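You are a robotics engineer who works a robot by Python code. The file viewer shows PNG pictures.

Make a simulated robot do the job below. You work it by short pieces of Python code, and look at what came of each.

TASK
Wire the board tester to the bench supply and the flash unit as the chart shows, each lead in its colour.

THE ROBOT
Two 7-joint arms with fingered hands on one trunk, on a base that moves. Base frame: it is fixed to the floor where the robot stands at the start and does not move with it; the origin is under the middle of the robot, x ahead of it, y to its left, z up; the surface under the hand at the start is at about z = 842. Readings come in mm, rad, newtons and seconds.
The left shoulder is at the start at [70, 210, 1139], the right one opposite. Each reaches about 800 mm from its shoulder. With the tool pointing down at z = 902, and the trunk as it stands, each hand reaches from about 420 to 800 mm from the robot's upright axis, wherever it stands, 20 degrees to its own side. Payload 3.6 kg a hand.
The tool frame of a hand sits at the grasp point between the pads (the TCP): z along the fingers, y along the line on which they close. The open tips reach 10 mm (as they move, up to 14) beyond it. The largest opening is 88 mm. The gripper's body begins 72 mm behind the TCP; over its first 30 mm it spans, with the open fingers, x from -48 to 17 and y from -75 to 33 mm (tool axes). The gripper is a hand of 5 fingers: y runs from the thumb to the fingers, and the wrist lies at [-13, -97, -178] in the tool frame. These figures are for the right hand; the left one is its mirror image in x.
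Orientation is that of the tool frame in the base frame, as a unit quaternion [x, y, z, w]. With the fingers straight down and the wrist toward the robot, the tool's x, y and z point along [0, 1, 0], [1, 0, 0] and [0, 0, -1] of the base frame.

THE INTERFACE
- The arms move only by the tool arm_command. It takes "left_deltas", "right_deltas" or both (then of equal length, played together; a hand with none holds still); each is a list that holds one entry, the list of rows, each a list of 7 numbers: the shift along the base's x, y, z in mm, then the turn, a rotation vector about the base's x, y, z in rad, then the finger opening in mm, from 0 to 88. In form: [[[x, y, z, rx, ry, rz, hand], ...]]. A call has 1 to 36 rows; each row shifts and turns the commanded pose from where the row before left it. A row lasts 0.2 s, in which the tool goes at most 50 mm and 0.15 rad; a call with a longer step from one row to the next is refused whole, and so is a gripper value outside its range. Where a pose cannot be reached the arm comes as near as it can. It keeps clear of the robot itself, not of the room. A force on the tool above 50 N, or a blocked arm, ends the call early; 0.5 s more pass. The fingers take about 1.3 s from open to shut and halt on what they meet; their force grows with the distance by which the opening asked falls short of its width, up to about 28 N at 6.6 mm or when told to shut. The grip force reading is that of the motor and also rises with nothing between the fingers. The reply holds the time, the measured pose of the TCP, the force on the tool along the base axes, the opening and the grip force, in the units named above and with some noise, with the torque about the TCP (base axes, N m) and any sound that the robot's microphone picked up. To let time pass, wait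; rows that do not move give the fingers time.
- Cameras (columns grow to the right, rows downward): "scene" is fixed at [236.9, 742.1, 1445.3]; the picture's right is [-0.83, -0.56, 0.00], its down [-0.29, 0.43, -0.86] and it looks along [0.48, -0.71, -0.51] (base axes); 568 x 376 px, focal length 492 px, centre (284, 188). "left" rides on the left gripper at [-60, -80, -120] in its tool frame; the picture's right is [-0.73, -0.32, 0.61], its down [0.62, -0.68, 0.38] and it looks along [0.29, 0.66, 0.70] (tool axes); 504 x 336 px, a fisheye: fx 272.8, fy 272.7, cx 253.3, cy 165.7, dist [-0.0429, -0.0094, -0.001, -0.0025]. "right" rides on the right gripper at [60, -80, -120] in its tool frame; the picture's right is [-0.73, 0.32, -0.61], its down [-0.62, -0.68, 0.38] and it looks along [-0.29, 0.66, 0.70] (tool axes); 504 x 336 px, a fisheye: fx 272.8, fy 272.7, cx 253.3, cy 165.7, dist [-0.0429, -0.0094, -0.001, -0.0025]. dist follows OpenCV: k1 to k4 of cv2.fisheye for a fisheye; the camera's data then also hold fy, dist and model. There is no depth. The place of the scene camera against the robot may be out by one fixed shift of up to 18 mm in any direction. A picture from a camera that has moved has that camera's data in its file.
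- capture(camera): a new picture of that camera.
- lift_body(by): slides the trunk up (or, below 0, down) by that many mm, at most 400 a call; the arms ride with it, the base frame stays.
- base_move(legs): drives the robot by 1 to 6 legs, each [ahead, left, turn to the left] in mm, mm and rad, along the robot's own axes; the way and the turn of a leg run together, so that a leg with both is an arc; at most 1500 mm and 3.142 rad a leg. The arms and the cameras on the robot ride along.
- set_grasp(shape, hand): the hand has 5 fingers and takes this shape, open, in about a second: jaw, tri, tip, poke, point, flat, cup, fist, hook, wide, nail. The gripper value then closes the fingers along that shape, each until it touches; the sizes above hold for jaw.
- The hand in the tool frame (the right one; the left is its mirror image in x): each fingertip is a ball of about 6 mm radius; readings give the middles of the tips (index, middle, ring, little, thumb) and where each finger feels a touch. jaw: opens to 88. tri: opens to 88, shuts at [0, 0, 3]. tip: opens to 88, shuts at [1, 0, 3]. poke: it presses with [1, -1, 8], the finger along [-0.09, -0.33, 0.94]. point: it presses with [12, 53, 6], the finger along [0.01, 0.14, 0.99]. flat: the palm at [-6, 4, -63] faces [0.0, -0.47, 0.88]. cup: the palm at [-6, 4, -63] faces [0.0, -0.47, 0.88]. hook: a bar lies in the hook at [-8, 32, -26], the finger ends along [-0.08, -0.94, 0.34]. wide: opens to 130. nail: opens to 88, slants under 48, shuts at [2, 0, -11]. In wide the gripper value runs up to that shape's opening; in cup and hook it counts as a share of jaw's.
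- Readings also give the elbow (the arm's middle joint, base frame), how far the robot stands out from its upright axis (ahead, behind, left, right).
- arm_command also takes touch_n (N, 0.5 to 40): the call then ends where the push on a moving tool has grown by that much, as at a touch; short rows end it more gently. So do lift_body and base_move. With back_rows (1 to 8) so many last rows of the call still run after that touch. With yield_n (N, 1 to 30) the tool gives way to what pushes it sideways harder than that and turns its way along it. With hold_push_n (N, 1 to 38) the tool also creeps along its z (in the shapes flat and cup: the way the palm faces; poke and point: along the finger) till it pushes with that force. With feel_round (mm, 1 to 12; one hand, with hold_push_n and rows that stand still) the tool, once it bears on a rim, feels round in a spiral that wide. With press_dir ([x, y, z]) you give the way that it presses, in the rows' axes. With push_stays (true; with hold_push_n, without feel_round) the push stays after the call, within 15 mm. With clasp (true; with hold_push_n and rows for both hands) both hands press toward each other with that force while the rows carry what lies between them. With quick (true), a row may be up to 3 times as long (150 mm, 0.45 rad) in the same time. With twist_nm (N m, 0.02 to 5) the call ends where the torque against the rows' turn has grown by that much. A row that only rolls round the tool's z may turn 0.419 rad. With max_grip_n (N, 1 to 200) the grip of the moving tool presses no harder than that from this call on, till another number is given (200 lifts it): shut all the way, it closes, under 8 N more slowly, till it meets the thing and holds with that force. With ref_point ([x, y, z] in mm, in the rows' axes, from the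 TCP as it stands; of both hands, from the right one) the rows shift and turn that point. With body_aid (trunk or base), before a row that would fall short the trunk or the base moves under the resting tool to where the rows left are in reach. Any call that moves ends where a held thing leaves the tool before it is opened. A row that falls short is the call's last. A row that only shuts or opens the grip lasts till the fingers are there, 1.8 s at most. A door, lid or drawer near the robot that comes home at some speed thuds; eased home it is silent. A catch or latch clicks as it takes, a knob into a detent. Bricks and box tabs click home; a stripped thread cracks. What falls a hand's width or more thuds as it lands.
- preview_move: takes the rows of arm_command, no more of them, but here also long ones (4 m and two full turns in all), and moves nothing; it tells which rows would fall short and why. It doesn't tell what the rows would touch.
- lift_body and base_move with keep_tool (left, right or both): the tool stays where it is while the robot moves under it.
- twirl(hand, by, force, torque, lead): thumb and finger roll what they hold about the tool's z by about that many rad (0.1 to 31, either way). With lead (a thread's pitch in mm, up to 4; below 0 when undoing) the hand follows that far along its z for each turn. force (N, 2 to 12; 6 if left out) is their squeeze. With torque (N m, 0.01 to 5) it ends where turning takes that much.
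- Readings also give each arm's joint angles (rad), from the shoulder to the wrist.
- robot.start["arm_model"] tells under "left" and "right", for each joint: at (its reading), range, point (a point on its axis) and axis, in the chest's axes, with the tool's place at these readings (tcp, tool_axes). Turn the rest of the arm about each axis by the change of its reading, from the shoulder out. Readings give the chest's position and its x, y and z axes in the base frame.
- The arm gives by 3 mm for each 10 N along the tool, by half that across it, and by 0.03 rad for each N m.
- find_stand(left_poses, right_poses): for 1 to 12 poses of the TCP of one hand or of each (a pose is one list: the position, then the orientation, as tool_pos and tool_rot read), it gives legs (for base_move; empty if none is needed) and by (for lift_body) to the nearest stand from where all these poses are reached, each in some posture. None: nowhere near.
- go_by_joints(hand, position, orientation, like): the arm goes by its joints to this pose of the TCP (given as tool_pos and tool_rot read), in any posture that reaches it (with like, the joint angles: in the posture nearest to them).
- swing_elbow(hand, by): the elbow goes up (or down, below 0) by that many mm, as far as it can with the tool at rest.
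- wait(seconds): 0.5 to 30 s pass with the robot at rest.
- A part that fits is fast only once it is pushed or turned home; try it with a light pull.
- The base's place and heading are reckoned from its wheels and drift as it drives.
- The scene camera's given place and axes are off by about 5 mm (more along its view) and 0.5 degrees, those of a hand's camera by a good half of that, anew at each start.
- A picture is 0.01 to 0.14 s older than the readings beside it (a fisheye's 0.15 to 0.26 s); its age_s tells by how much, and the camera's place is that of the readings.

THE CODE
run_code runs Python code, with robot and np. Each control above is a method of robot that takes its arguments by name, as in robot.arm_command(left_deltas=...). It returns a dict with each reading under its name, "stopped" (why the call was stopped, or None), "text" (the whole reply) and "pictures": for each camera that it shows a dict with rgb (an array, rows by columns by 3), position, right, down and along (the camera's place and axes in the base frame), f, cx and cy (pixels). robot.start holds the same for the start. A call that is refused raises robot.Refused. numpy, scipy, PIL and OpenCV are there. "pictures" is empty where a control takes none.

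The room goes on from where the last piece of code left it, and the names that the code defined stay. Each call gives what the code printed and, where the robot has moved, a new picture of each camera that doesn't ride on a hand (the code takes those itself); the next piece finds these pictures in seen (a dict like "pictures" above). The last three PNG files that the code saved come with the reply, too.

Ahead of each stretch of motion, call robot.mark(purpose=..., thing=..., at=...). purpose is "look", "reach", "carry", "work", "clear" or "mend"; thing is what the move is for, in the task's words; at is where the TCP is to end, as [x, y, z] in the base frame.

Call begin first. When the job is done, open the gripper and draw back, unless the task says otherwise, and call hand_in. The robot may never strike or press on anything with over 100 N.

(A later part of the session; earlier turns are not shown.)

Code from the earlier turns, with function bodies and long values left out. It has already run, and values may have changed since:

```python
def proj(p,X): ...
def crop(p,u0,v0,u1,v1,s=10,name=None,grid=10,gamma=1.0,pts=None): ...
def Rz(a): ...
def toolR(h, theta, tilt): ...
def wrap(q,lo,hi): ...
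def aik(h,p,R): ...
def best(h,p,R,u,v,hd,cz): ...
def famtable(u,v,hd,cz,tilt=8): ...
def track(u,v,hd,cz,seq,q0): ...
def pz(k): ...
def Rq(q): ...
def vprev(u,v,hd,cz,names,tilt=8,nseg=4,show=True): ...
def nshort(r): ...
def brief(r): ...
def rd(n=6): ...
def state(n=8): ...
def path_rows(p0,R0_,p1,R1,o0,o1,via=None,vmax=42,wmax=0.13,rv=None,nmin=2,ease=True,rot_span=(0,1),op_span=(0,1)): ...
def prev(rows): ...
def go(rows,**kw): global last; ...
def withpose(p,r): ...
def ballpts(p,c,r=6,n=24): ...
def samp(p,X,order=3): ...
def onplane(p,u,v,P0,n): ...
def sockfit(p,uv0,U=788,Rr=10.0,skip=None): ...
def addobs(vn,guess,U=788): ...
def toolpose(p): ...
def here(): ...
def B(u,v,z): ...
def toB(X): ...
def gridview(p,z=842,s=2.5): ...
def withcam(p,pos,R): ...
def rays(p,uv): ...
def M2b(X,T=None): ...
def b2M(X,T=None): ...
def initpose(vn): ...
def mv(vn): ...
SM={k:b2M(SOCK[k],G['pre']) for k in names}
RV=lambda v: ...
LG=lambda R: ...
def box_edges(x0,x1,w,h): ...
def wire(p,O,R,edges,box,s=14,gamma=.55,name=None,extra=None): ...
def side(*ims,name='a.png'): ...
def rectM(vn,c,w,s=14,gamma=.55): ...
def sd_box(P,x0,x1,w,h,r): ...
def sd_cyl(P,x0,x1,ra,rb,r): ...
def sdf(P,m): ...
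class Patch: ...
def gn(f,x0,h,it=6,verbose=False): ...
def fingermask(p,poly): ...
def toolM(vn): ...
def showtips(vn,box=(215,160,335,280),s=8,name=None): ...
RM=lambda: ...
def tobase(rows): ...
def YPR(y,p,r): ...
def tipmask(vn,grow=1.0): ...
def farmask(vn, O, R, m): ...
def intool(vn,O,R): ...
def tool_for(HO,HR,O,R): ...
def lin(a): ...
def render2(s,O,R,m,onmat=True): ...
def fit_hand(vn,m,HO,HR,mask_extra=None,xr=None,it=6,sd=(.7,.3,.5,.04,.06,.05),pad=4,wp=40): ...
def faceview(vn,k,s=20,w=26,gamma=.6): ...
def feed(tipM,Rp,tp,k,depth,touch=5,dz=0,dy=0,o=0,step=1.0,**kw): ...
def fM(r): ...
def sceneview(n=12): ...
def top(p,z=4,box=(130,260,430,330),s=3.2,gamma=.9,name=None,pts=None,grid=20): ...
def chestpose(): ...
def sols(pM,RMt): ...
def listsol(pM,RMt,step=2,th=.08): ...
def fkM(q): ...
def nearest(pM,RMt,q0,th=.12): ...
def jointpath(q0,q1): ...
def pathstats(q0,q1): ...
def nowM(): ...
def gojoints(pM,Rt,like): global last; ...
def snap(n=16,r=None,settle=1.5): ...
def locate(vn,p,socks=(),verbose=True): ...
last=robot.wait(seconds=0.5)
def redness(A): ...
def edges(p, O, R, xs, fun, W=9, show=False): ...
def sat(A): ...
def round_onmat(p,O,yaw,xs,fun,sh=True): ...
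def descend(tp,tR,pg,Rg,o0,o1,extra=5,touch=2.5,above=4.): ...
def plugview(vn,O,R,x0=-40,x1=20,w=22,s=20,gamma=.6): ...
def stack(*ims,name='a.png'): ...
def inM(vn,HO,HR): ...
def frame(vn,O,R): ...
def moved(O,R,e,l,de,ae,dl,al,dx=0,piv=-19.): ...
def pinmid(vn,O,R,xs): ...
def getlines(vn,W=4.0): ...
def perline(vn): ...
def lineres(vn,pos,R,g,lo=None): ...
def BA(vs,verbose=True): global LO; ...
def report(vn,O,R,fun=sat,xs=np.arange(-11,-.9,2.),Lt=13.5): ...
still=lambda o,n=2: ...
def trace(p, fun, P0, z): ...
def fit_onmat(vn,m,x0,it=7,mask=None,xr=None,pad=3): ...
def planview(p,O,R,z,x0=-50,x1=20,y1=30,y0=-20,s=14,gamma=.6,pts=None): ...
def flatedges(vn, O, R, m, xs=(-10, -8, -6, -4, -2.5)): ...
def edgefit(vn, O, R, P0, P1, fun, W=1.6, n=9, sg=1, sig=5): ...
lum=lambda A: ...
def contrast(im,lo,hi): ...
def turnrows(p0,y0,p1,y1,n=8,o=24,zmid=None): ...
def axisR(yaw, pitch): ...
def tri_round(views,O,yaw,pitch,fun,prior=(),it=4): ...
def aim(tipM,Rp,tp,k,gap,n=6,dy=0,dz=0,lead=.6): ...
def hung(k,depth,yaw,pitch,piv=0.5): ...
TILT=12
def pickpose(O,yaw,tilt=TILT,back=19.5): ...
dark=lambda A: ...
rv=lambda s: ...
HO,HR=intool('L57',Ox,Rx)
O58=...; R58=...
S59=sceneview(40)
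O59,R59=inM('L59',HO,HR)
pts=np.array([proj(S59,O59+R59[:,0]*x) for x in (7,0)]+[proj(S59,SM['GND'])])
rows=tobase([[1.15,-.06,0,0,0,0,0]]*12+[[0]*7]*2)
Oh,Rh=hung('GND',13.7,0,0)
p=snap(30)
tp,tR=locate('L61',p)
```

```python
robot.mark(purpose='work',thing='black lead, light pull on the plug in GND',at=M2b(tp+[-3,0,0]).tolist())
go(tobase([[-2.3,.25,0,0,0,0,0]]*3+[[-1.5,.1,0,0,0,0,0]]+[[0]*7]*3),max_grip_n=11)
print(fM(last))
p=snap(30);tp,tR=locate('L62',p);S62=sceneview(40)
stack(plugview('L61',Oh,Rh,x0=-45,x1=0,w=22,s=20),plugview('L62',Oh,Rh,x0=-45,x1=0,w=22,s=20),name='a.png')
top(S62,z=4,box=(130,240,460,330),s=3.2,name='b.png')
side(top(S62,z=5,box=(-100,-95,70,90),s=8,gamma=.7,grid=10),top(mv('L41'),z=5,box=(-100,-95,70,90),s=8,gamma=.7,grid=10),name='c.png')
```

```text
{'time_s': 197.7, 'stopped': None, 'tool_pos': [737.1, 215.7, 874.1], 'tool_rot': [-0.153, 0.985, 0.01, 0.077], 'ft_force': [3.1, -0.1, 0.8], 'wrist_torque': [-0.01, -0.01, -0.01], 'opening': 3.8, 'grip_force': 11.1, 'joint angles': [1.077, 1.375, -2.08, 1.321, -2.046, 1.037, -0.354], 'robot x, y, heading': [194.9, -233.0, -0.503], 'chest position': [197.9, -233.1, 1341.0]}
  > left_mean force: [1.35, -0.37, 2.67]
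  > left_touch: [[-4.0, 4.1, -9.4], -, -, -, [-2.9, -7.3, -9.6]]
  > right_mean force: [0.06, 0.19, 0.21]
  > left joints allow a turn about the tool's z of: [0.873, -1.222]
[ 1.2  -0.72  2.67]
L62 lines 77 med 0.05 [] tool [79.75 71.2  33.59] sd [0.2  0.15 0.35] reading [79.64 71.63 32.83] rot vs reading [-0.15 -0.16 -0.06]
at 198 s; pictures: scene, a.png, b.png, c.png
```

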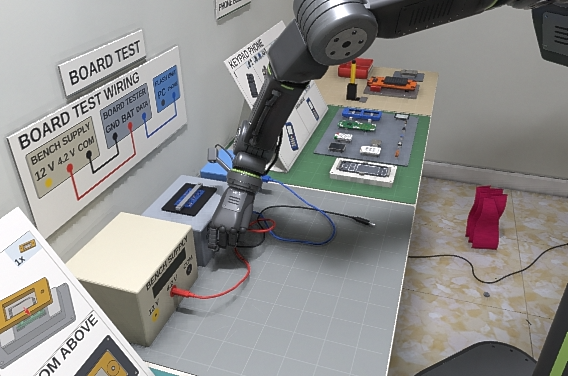

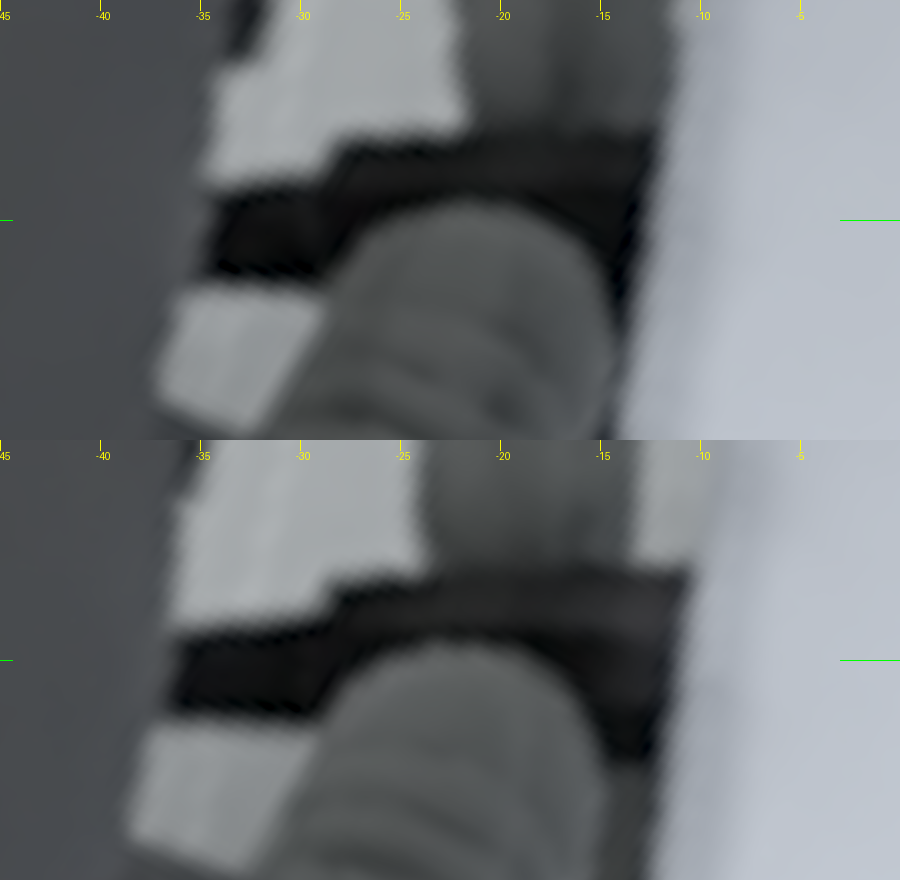

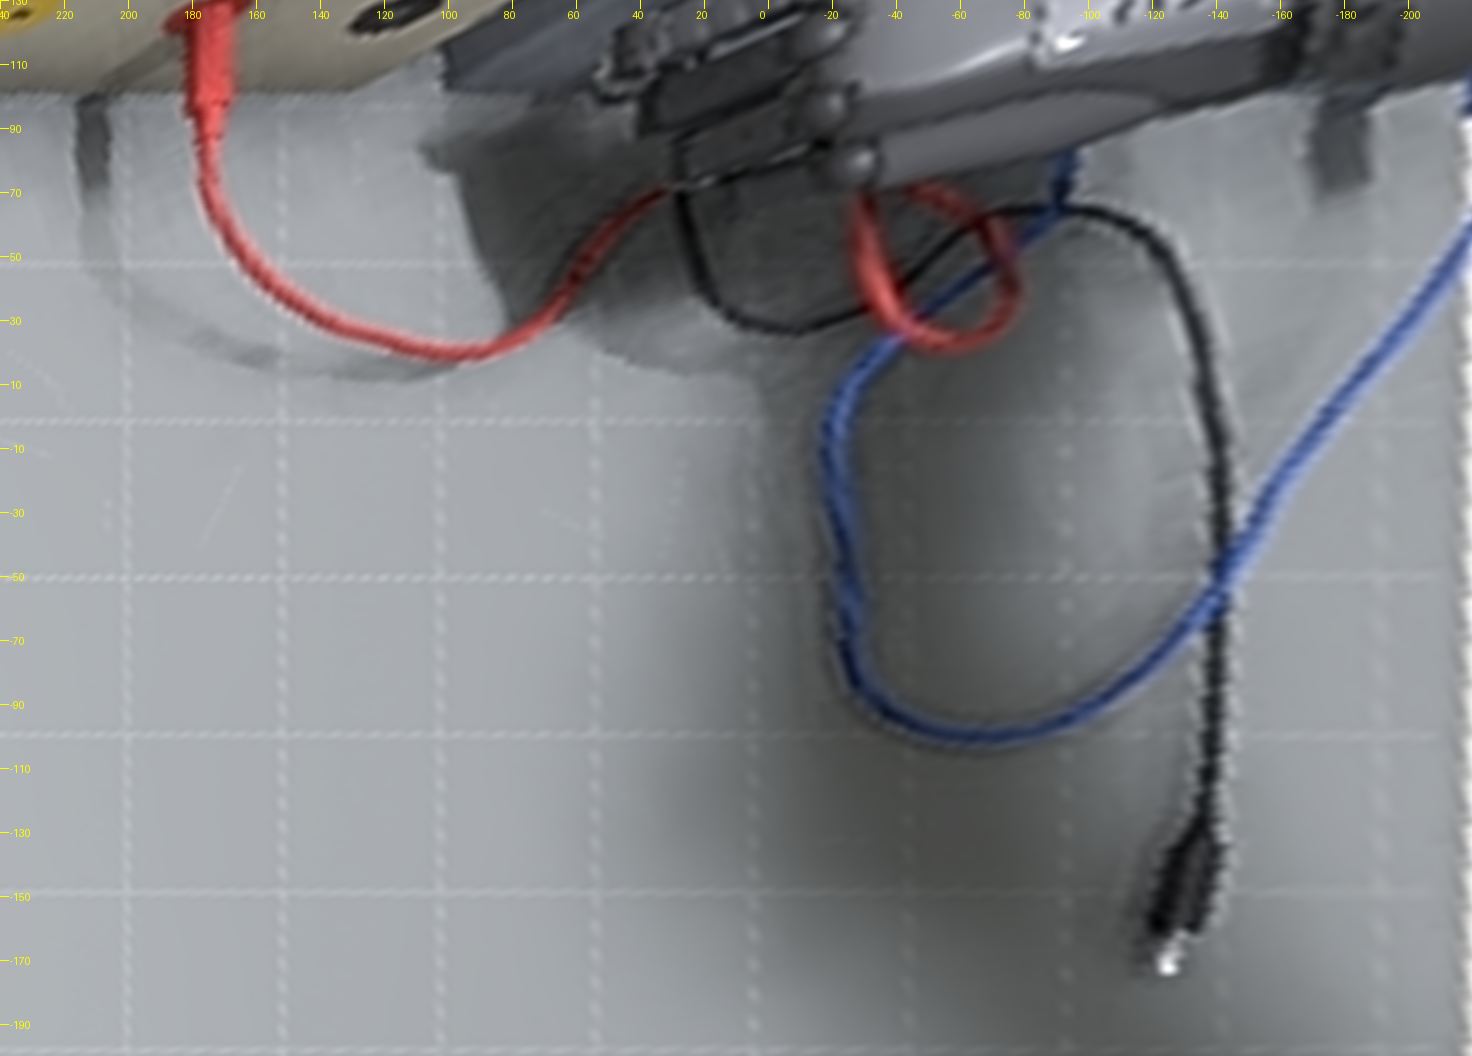

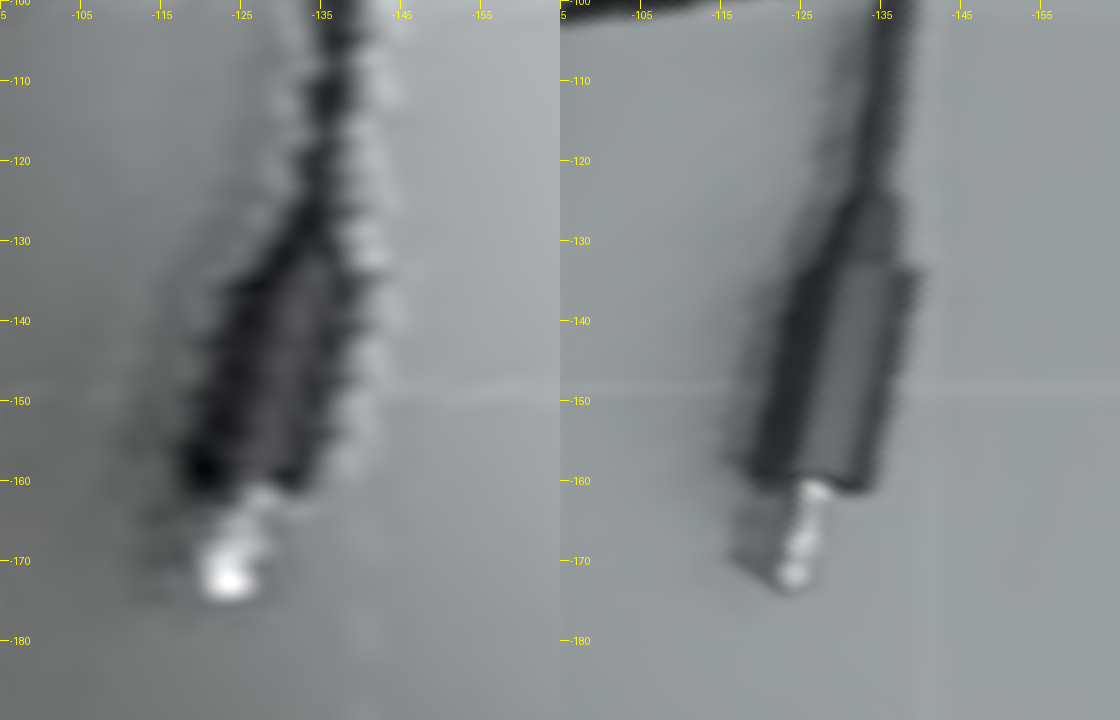

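```python
robot.mark(purpose='clear',thing='black lead, plug in GND',at=M2b(tp+[-5,0,25]).tolist())
pg,Rg=pickpose(np.array([-160.5,-126.3,5.]),np.radians(168));pg[2]=26;print(pg)
p0=tp+[.8,0,0];y0=np.degrees(np.arctan2(-tR[1,0],-tR[0,0]));t0=np.degrees(np.arcsin(-tR[2,0]));print(y0,t0)
rv=lambda s: toolR('left',y0+(168-y0)*s,t0+(TILT-t0)*s);print(np.degrees(LG(rv(0)@tR.T)))
rows=path_rows(p0,tR,pg,Rg,24,20,via=[p0+[-6,0,55],p0+[-50,-15,70],np.r_[pg[:2],100]],rv=rv,rot_span=(.07,.93),wmax=.147,vmax=30)
rows[:,6]=24;rows[18:,6]=20
print(len(rows),(np.cumsum(rows[:,:3],0)[::3]+p0).round())
rows=np.vstack([rows,[[0,0,0,0,0,0,20]]*2])
if prev(tobase(rows[:36])):
    go(tobase([[.8,0,0,0,0,0,0],[0,0,0,0,0,0,24]]))
    if last['left_opening']>22:
        robot.mark(purpose='reach',thing='black lead, second plug',at=M2b(pg).tolist())
        go(tobase(rows))
        p=snap(40);tp,tR=locate('L63',p);S63=sceneview(30)
        Ok,yk=round_onmat(mv('L63'),np.array([-160.5,-126.3,5.]),np.radians(168),np.arange(-15,-1.9,1.5),dark)
        plugview('L63',Ok,Rz(yk),x0=-45,x1=20,w=34,s=18).save('a.png')
        crop(S63,160,150,390,310,6,'c.png',gamma=.8)
```

```text
[-141.9  -131.28   26.  ]
2.1479795879155525 9.062171906372418
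[0.38 0.01 0.06]
30 [[  80.   71.   39.]
 [  71.   67.   62.]
 [  48.   52.   79.]
 [  18.   27.   87.]
 [ -14.   -2.   90.]
 [ -46.  -33.   88.]
 [ -77.  -63.   82.]
 [-104.  -92.   72.]
 [-127. -115.   58.]
 [-140. -129.   39.]]
preview: every row is in reach
{'time_s': 199.4, 'stopped': None, 'tool_pos': [737.2, 215.9, 873.3], 'tool_rot': [-0.153, 0.985, 0.01, 0.077], 'ft_force': [0.1, -0.1, 0.5], 'wrist_torque': [0.03, 0.01, -0.04], 'opening': 24.8, 'grip_force': 0.1, 'joint angles': [1.075, 1.372, -2.08, 1.318, -2.044, 1.037, -0.354], 'robot x, y, heading': [194.7, -233.0, -0.503], 'chest position': [197.6, -232.7, 1341.0]}
  > left joints allow a turn about the tool's z of: [0.873, -1.222]
{'time_s': 206.2, 'stopped': None, 'tool_pos': [576.2, -39.3, 867.0], 'tool_rot': [0.994, 0.028, -0.104, 0.002], 'ft_force': [-0.5, -0.4, -0.4], 'wrist_torque': [0.02, 0.0, -0.01], 'opening': 19.8, 'grip_force': 0.1, 'joint angles': [1.121, 1.47, -2.253, 1.773, -0.347, 0.398, 1.208], 'robot x, y, heading': [194.8, -233.0, -0.503], 'chest position': [198.2, -232.9, 1340.5]}
  > left_mean force: [0.46, -0.03, -0.02]
  > right_mean force: [-0.22, 0.25, -0.04]
  > left joints allow a turn about the tool's z of: [4.189, -0.349]
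L63 lines 160 med 0.05 [] tool [-143.52 -130.14   25.41] sd [0.05 0.05 0.07] reading [-143.54 -131.11   25.73] rot vs reading [-0.08  0.01  0.12]
axis [-161.2  -125.26    5.  ] 164.99958930999261 width 10.10 scatter 0.05
at 206 s; pictures: scene, a.png, c.png
```

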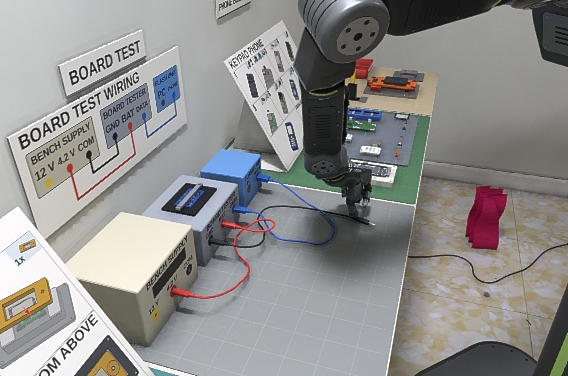

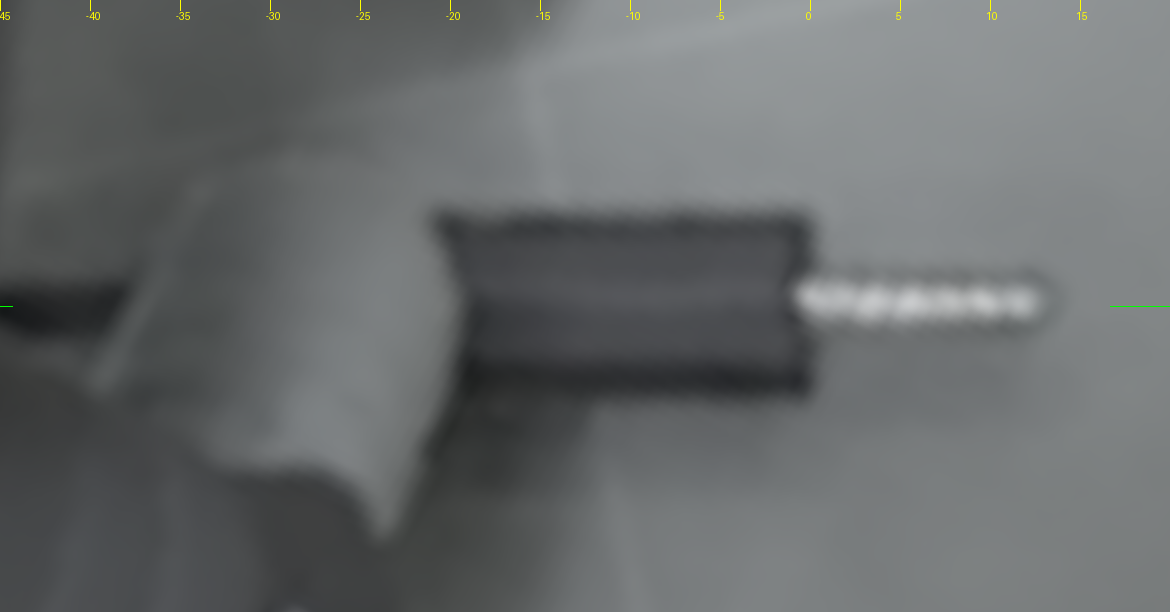

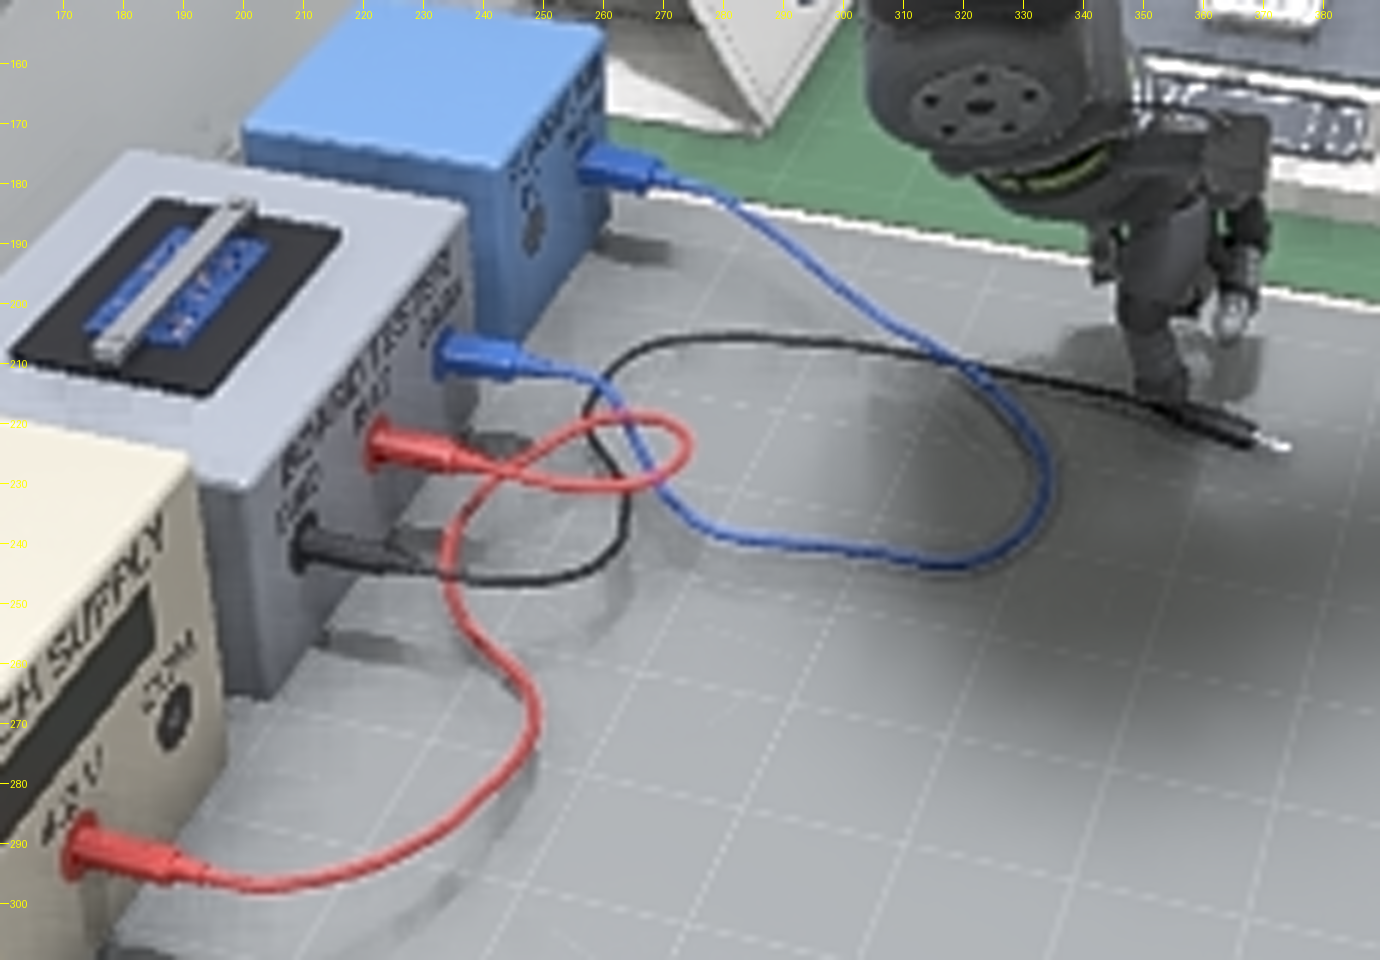

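```python
pg,Rg=pickpose(Ok,yk);pg[2]=-4;print(pg);Rk=Rz(yk)
tp,tR=toolM('L63')
robot.mark(purpose='reach',thing='black lead, second plug',at=M2b(pg).tolist())
descend(tp,tR,pg,Rg,20,20)
p=snap(30);tp,tR=locate('L64',p);c=intool('L64',Ok-Rk[:,0]*19.5,Rk)[0];print(c)
if abs(c[0]+2)<2 and abs(c[1]+1)<2 and c[2]<-7:
    go([[0]*7]*2,hold_push_n=3,max_grip_n=6)
    p=snap(40);tp,tR=locate('L65',p)
    stack(plugview('L64',Ok,Rk,x0=-40,x1=20,w=24,s=20,gamma=.5),plugview('L65',Ok,Rk,x0=-40,x1=20,w=24,s=20,gamma=.5),name='a.png');report('L65',Ok,Rk,fun=dark)
    print(intool('L65',Ok-Rk[:,0]*19.5,Rk)[0],np.array(p['tips'])[[0,4]])
```

```text
[-142.88 -131.2    -4.  ]
{'time_s': 209.2, 'stopped': "stopped in row 12 (left hand): the force on the tool changed by as much as was asked; the commanded pose now lies on the row's line, as far along as the tool got", 'tool_pos': [576.2, -41.3, 837.3], 'tool_rot': [0.994, 0.007, -0.105, 0.001], 'ft_force': [0.3, 0.2, 1.4], 'wrist_torque': [0.03, 0.01, -0.03], 'opening': 20.1, 'grip_force': 0.1, 'joint angles': [0.993, 1.367, -2.187, 1.658, -0.199, 0.422, 1.044], 'robot x, y, heading': [194.8, -233.0, -0.503], 'chest position': [198.3, -233.1, 1340.5]}
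  > left_touch: [-, -, -, -, [0.5, -12.4, -5.2]]
  > left joints allow a turn about the tool's z of: [4.189, -0.349]
  > stopped in row 12 (left hand): the force on the tool changed by as much as was asked; the commanded pose now lies on the row's line, as far along as the tool got
L64 lines 131 med 0.04 [] tool [-143.45 -132.31   -3.58] sd [0.04 0.04 0.08] reading [-144.07 -133.04   -3.97] rot vs reading [ 0.02  0.04 -0.05]
[-1.28 -2.21 -8.51]
{'time_s': 211.4, 'stopped': None, 'tool_pos': [575.1, -38.2, 836.4], 'tool_rot': [0.994, 0.007, -0.105, 0.001], 'ft_force': [0.6, -0.5, 4.0], 'wrist_torque': [-0.03, 0.03, 0.0], 'opening': 7.2, 'grip_force': 5.9, 'joint angles': [0.983, 1.363, -2.182, 1.653, -0.188, 0.424, 1.033], 'robot x, y, heading': [194.8, -233.0, -0.503], 'chest position': [198.1, -233.3, 1340.5]}
  > left_mean force: [0.86, -0.26, 3.83]
  > left_touch: [[-2.4, 5.2, -9.3], -, -, -, [-1.3, -6.6, -10.5]]
  > right_mean force: [0.08, -0.03, 0.13]
  > left joints allow a turn about the tool's z of: [4.189, -0.349]
L65 lines 133 med 0.04 [] tool [-143.43 -132.07   -4.51] sd [0.04 0.04 0.08] reading [-144.3  -129.76   -4.87] rot vs reading [-0.05  0.02 -0.06]
L65 body mid [0.3  0.3  0.3  0.2  0.3  0.15] w [10.  10.  10.2 10.  10.2 10.1]
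   pin ridge [0.6, 0.5, 0.4]
[-1.43 -1.96 -9.43] [[ -3.3   6.8 -11.1]
 [ -2.4 -11.8 -12.1]]
at 211 s; pictures: scene, a.png
```

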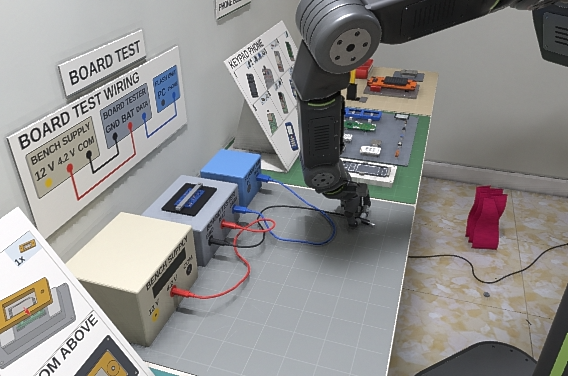

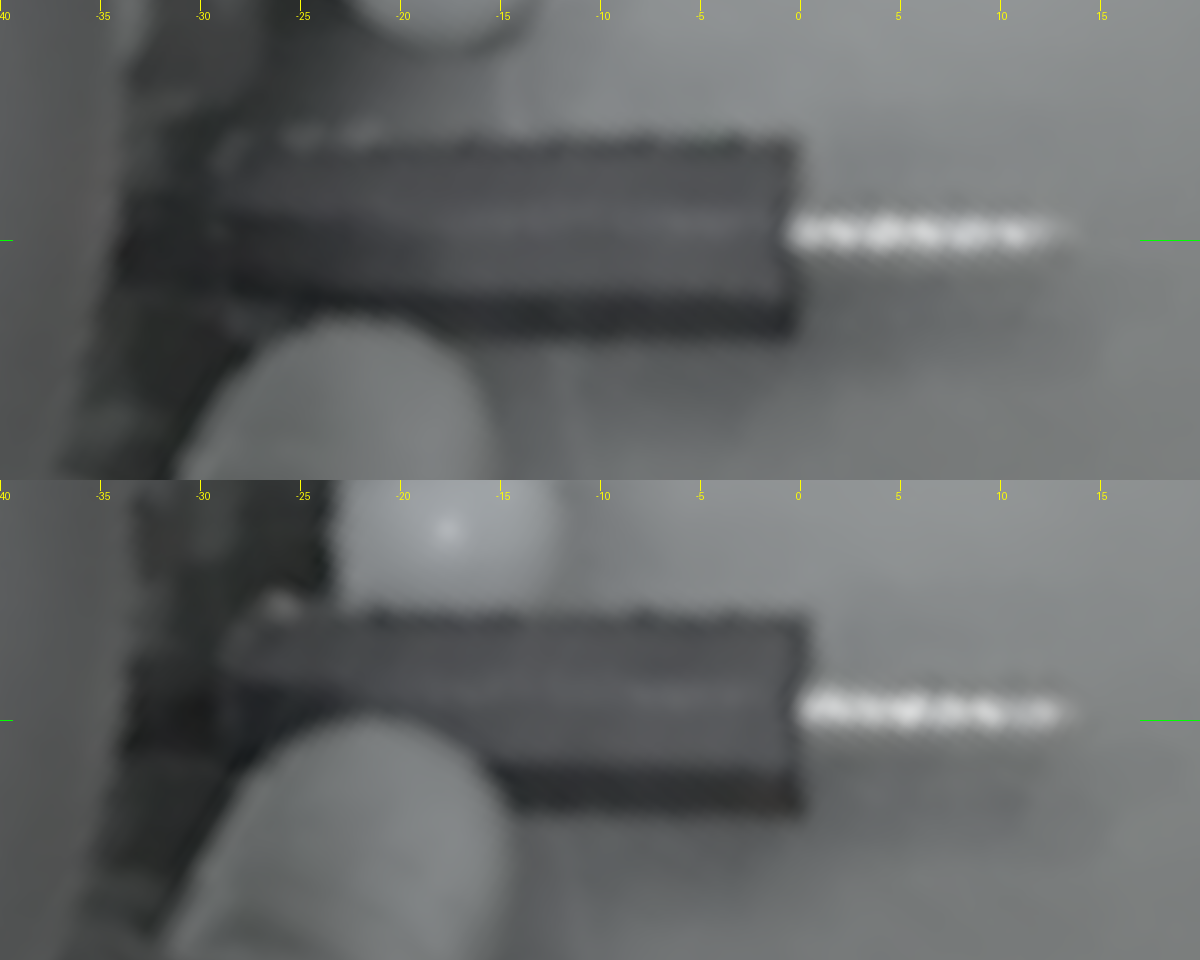

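```python
R65=Rz(yk-.008);O65=Ok+Rk@[.2,.2,0];HO,HR=intool('L65',O65,R65);HO=HO+[0,0,.8];print(HO,HR[:,0])
tp,tR=toolM('L65');y0=np.degrees(np.arctan2(-tR[1,0],-tR[0,0]))%360;yh=y0-np.degrees(yk-.008)
R1=toolR('left',yh,TILT);print('plug axis at the end',R1@HR[:,0])
p1=SM['COM']-[10+13.7,0,0]-R1@HO;print(p1,y0,yh)
rv=lambda s: toolR('left',y0+(yh-y0)*s,TILT)
rows=path_rows(tp,rv(0),p1,R1,0,0,via=[tp+[0,0,40],[-200,-50,0],[-140,190,35],[-25,p1[1]+3,p1[2]+8]],rv=rv,rot_span=(.03,.9),wmax=.135,vmax=22.5)
print(len(rows));print(np.c_[np.cumsum(rows[:,:3],0)+tp,y0+np.degrees(np.cumsum(rows[:,5]))][::2].round())
rows=np.vstack([rows,[[0]*7]*max(0,min(3,36-len(rows)))]);ok=prev(tobase(rows))
```

```text
[-20.69  -1.85  -4.5 ] [-0.98 -0.01  0.21]
plug axis at the end [ 1. -0. -0.]
[ 58.4  156.19  33.02] 165.23343921161654 0.6922161377285647
32
[[-144. -131.    2.  165.]
 [-149. -118.   11.  160.]
 [-154.  -96.   15.  151.]
 [-156.  -71.   17.  140.]
 [-156.  -41.   19.  127.]
 [-152.  -10.   20.  113.]
 [-145.   22.   22.   99.]
 [-133.   55.   24.   84.]
 [-116.   85.   27.   69.]
 [ -95.  112.   30.   54.]
 [ -70.  134.   32.   39.]
 [ -42.  148.   34.   26.]
 [ -14.  156.   36.   13.]
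 [  12.  158.   36.    2.]
 [  34.  157.   35.    1.]
 [  52.  156.   34.    1.]]
preview: every row is in reach
at 211 s; pictures: scene
```

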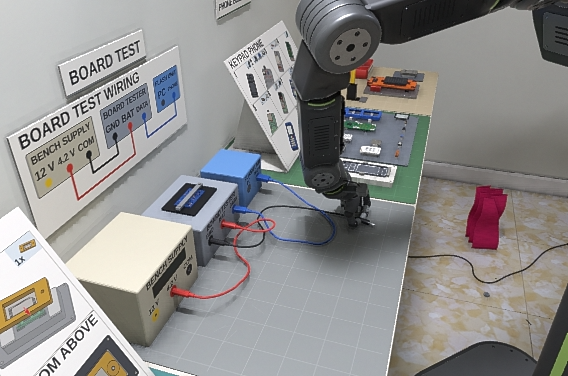

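```python
robot.mark(purpose='carry',thing='black lead, plug to COM',at=M2b(p1).tolist())
go(tobase(rows),max_grip_n=6.5)
p=snap(40);tp,tR=locate('L66',p);S66=sceneview(80)
O66,R66=inM('L66',HO,HR);print(O66,R66[:,0],'tip',O66+R66[:,0]*13.7);report('L66',O66,R66,fun=dark)
plugview('L66',O66,R66,x1=28,w=26,s=18).save('a.png');print(np.array(p['tips'])[[0,4]])
pts=np.array([proj(S66,O66+R66[:,0]*x) for x in (13.7,7,0)]+[proj(S66,SM['COM'])]);print(pts)
side(crop(S66,180,257,208,283,26,gamma=.9),crop(S66,180,257,208,283,26,gamma=.9,pts=pts),name='b.png')
crop(S66,160,150,390,310,6,'c.png',gamma=.8)
```

```text
{'time_s': 218.5, 'stopped': None, 'tool_pos': [693.2, 291.7, 871.4], 'tool_rot': [-0.14, 0.985, 0.013, 0.103], 'ft_force': [0.1, 0.0, -0.8], 'wrist_torque': [-0.02, -0.01, 0.0], 'opening': 5.2, 'grip_force': 6.5, 'joint angles': [0.934, 1.494, -2.091, 1.321, -2.15, 0.824, -0.3], 'robot x, y, heading': [194.8, -233.0, -0.503], 'chest position': [196.7, -231.5, 1341.9]}
  > left_mean force: [0.34, -0.4, -0.29]
  > left_touch: [[-3.8, 3.3, -9.5], -, -, -, [-2.2, -6.2, -11.1]]
  > right_mean force: [0.12, -0.05, -0.02]
  > left joints allow a turn about the tool's z of: [0.524, -1.222]
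L66 lines 76 med 0.06 [] tool [ 58.49 155.99  31.08] sd [0.09 0.1  0.25] reading [ 57.64 156.6   30.13] rot vs reading [-0.25  0.06 -0.04]
[ 77.83 154.42  39.75] [ 1. -0. -0.] tip [ 91.53 154.4   39.7 ]
L66 body mid [-2.4  -0.2  -0.05 -0.05  0.    0.15] w [ 5.8 10.2 10.3 10.3 10.2 10.1]
   pin ridge [0.8, 0.9, 1.0]
[[ -3.3   6.8 -11.1]
 [ -2.4 -11.8 -12.1]]
[[194.18 271.09]
 [197.74 271.88]
 [201.48 272.7 ]
 [188.78 269.08]]
at 219 s; pictures: scene, a.png, b.png, c.png
```

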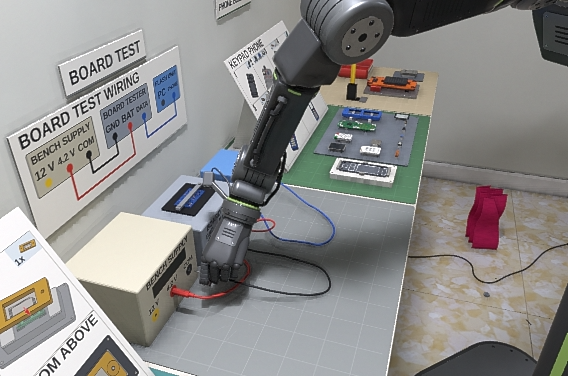

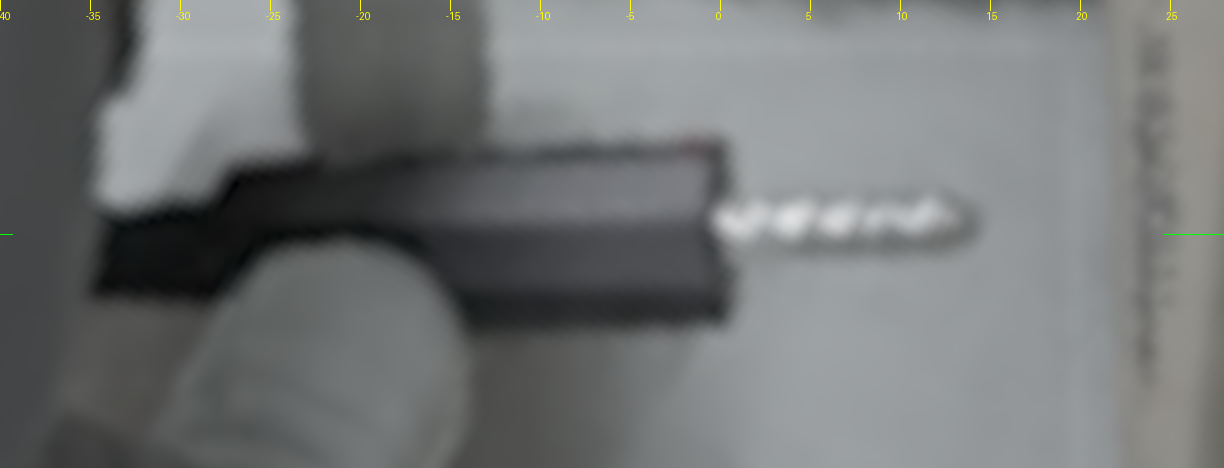

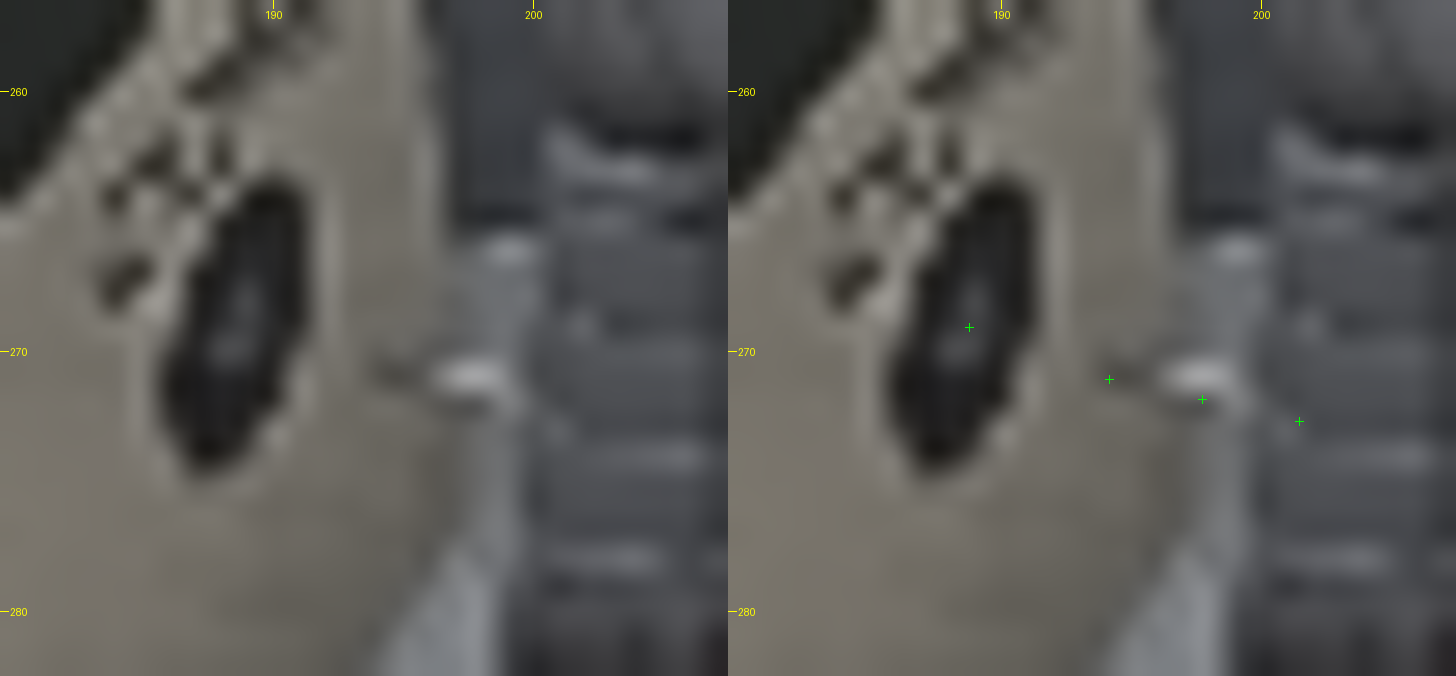

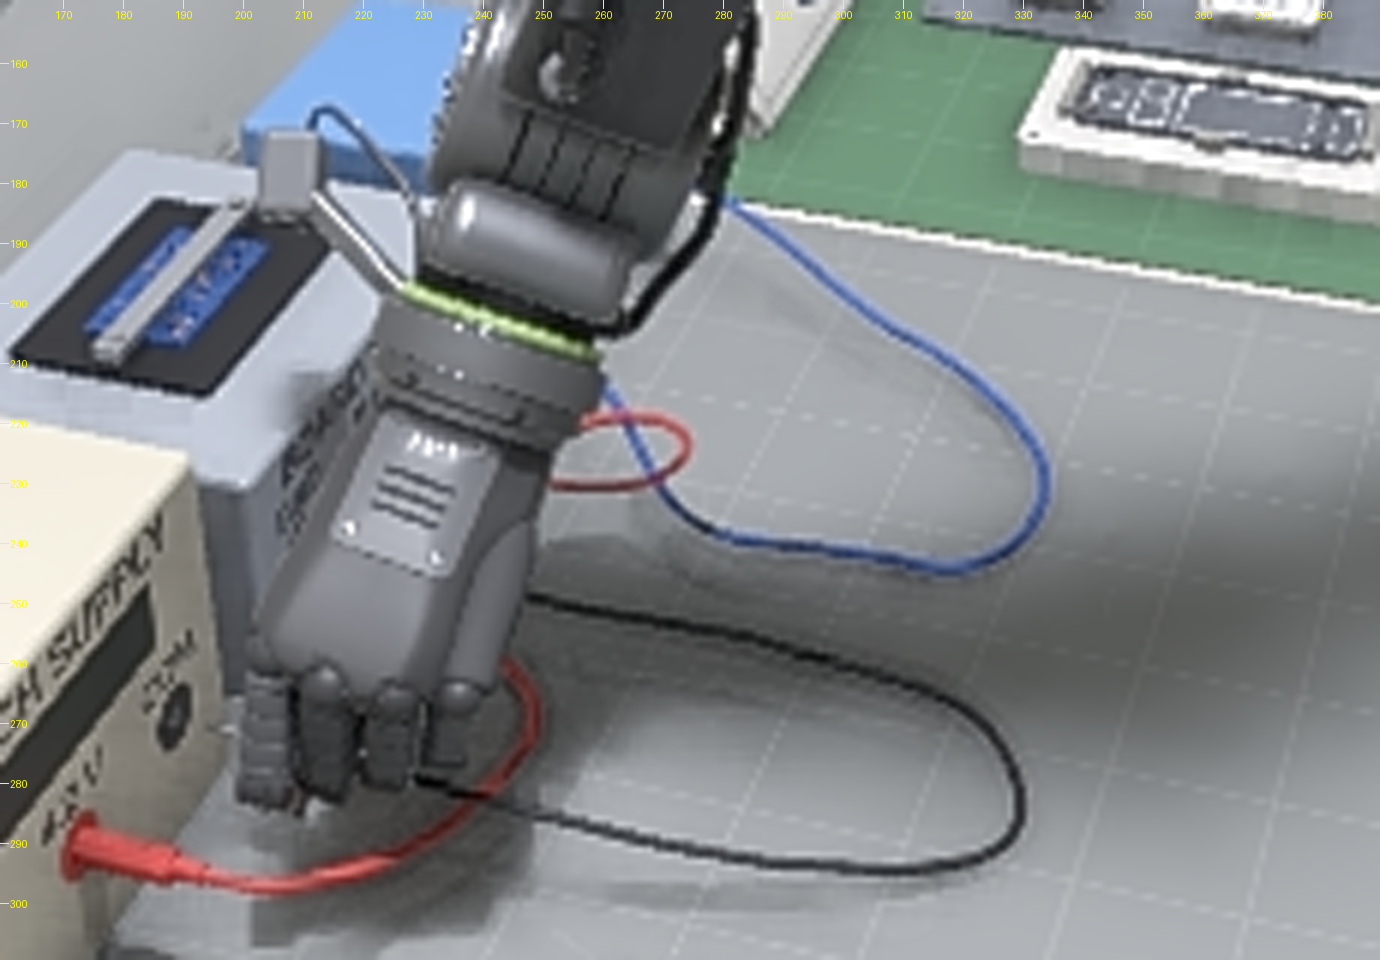

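```python
e,l=frame('L66',O66,R66)
Ox,Rx=moved(O66,R66,e,l,-.62,.035,0.,0.022,dx=.3,piv=-20);report('L66',Ox,Rx,fun=dark)
print([proj(S66,Ox+Rx[:,0]*x).round(2) for x in (13.7,7,0)],'tip',Ox+Rx[:,0]*13.7)
HO,HR=intool('L66',Ox,Rx);print(HO,HR[:,0])
tp,tR=toolM('L66');rows=aim(Ox+Rx[:,0]*13.7,Rx,tp,'COM',3,n=5,lead=.8,dy=.4)
rows=tobase(np.vstack([rows,[[0]*7]*3]))
robot.mark(purpose='work',thing='black lead, plug into COM',at=M2b(tp+[7,0,2]).tolist())
if prev(rows):
    go(rows)
    p=snap(40);tp,tR=locate('L67',p);S67=sceneview(80)
    O67,R67=inM('L67',HO,HR);print(O67,R67[:,0],'tip',O67+R67[:,0]*13.7);report('L67',O67,R67,fun=dark)
    stack(plugview('L66',Ox,Rx,x1=25,w=22,s=18),plugview('L67',O67,R67,x1=25,w=22,s=18),name='a.png');print(np.array(p['tips'])[[0,4]])
    pts=np.array([proj(S67,O67+R67[:,0]*x) for x in (13.7,7,0)]+[proj(S67,SM['COM'])]);print(pts)
    side(crop(S67,180,257,208,283,26,gamma=.9),crop(S67,180,257,208,283,26,gamma=.9,pts=pts),name='b.png')
```

```text
L66 body mid [-2.1   0.05  0.1   0.1   0.    0.15] w [ 5.8 10.1 10.2 10.2 10.2 10.1]
   pin ridge [0.6, 0.6, 0.6]
[array([193.96, 270.67]), array([197.57, 271.52]), array([201.35, 272.41])] tip [ 91.81 154.47  40.62]
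[-21.05  -2.03  -4.85] [-0.99  0.01  0.17]
corr [6.34 1.05 2.23] [ 0.    1.92 -0.93]
preview: every row is in reach
{'time_s': 220.2, 'stopped': None, 'tool_pos': [699.3, 294.8, 875.2], 'tool_rot': [-0.13, 0.988, 0.009, 0.087], 'ft_force': [-0.8, -1.1, -0.6], 'wrist_torque': [-0.02, -0.01, 0.03], 'opening': 5.6, 'grip_force': 3.3, 'joint angles': [0.942, 1.491, -2.08, 1.285, -2.096, 0.827, -0.401], 'robot x, y, heading': [194.8, -233.0, -0.503], 'chest position': [196.8, -231.5, 1341.9]}
  > left_mean force: [0.15, -0.28, -0.03]
  > left_touch: [[-2.8, 4.3, -10.1], -, -, -, [-1.3, -6.8, -9.5]]
  > right_mean force: [-0.1, -0.05, -0.21]
  > left joints allow a turn about the tool's z of: [0.698, -1.222]
L67 lines 69 med 0.05 [] tool [ 64.92 156.78  34.15] sd [0.11 0.12 0.28] reading [ 64.34 157.96  33.93] rot vs reading [0.03 0.01 0.09]
[ 84.79 154.64  42.6 ] [ 1. -0.  0.] tip [ 98.49 154.61  42.62]
L67 body mid [0.2  0.2  0.25 0.15 0.3  0.3 ] w [10.  10.  10.1 10.1 10.2 10. ]
   pin ridge [0.8, 1.0, 0.9]
[[ -3.1   7.2 -10. ]
 [ -2.1 -11.6 -11.3]]
[[190.26 269.03]
 [193.81 269.83]
 [197.54 270.67]
 [188.78 269.08]]
at 220 s; pictures: scene, a.png, b.png
```

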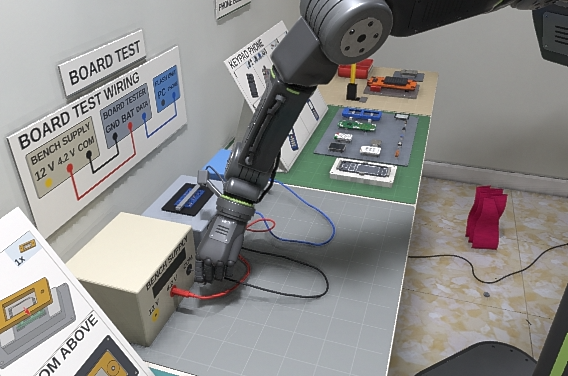

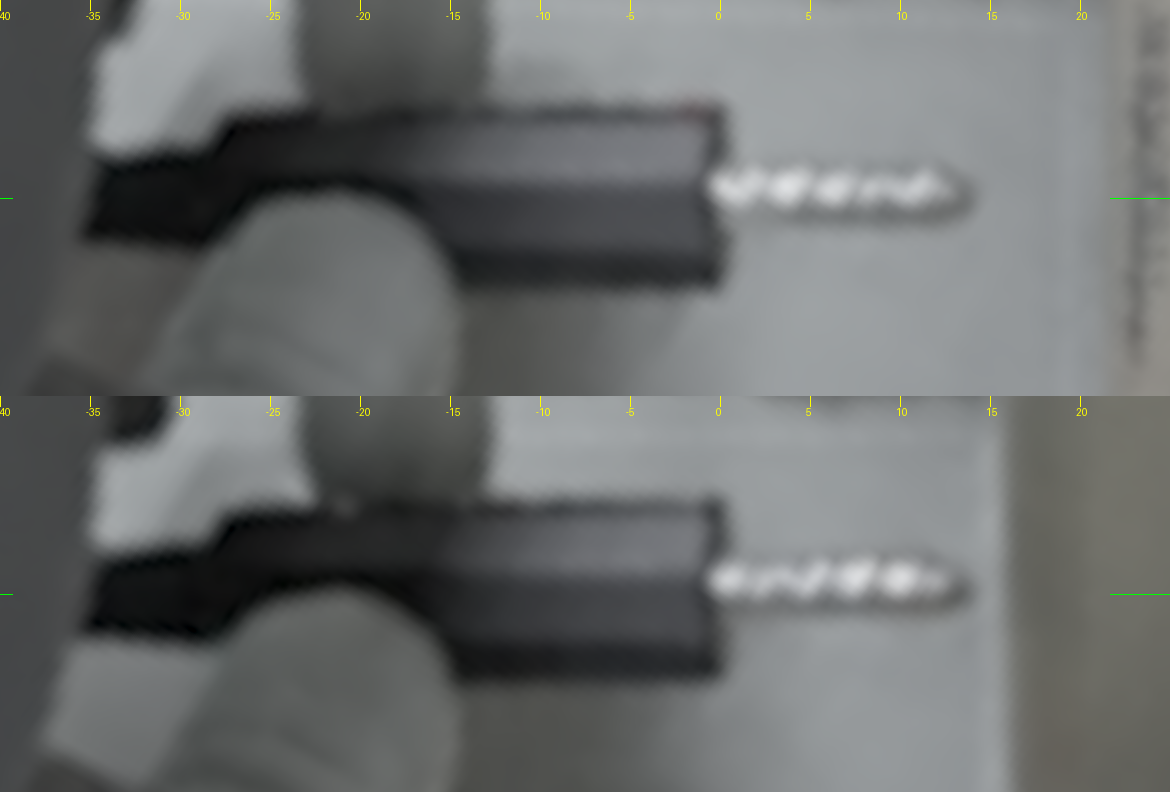

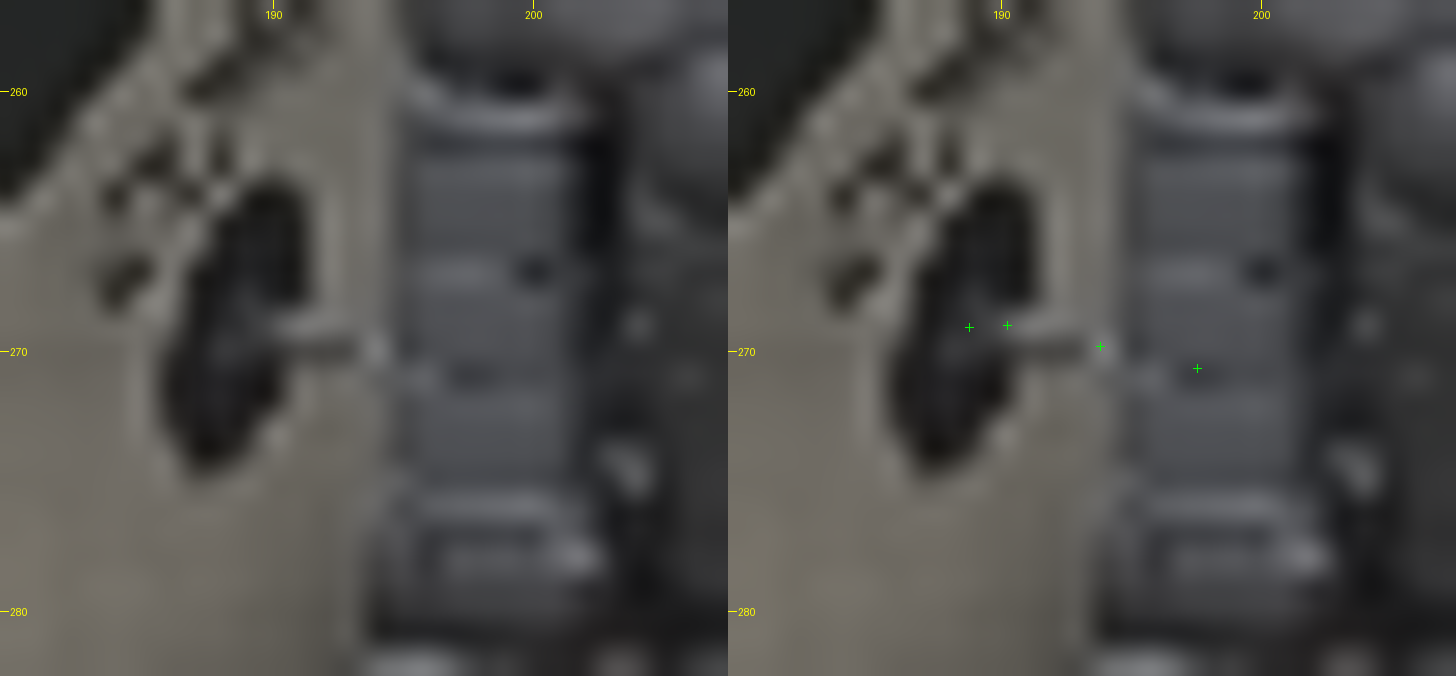

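```python
rows=tobase([[.7,-.15,-.5,0,0,0,0],[.8,-.15,-.35,0,0,0,0]]+[[.9,0,0,0,0,0,0]]*5+[[0]*7]*2)
go(rows,touch_n=2.2,max_grip_n=8)
print(fM(last))
p=snap(30);tp,tR=locate('L68',p);S68=sceneview(40)
O68,R68=inM('L68',HO,HR);print(O68,R68[:,0],'tip',O68+R68[:,0]*13.7);report('L68',O68,R68,fun=dark)
stack(plugview('L67',O67,R67,x1=25,w=22,s=18),plugview('L68',O68,R68,x1=25,w=22,s=18),name='a.png');print(np.array(p['tips'])[[0,4]])
pts=np.array([proj(S68,O68+R68[:,0]*x) for x in (7,0)]+[proj(S68,SM['COM'])]);print(pts)
side(crop(S68,180,257,208,283,26,gamma=.9),crop(S68,180,257,208,283,26,gamma=.9,pts=pts),name='b.png')
```

```text
{'time_s': 222.2, 'stopped': None, 'tool_pos': [706.2, 296.2, 874.3], 'tool_rot': [-0.13, 0.988, 0.009, 0.087], 'ft_force': [-1.0, -0.4, -0.2], 'wrist_torque': [0.01, 0.01, 0.0], 'opening': 5.5, 'grip_force': 3.4, 'joint angles': [0.939, 1.473, -2.077, 1.253, -2.075, 0.82, -0.422], 'robot x, y, heading': [194.7, -233.0, -0.503], 'chest position': [196.5, -231.6, 1341.9]}
  > left_mean force: [-1.77, -0.84, -0.15]
  > left_touch: [[-2.9, 3.3, -10.3], -, -, -, [-2.0, -7.5, -10.1]]
  > right_mean force: [-0.15, 0.29, 0.08]
  > left joints allow a turn about the tool's z of: [0.698, -1.047]
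[-1.93 -0.34 -0.15]
L68 lines 62 med 0.05 [] tool [ 70.24 156.62  32.91] sd [0.14 0.13 0.38] reading [ 71.37 157.46  33.03] rot vs reading [-0.03  0.07  0.09]
[ 90.12 154.49  41.34] [ 1. -0.  0.] tip [103.82 154.45  41.34]
L68 body mid [0.1  0.15 0.2  0.2  0.3  0.3 ] w [10.  10.1 10.2 10.2 10.2 10. ]
   pin ridge [0.9, 0.9, 4.9]
[[ -3.1   7.2 -10. ]
 [ -2.1 -11.6 -11.3]]
[[191.1  269.72]
 [194.81 270.55]
 [188.78 269.08]]
at 222 s; pictures: scene, a.png, b.png
```

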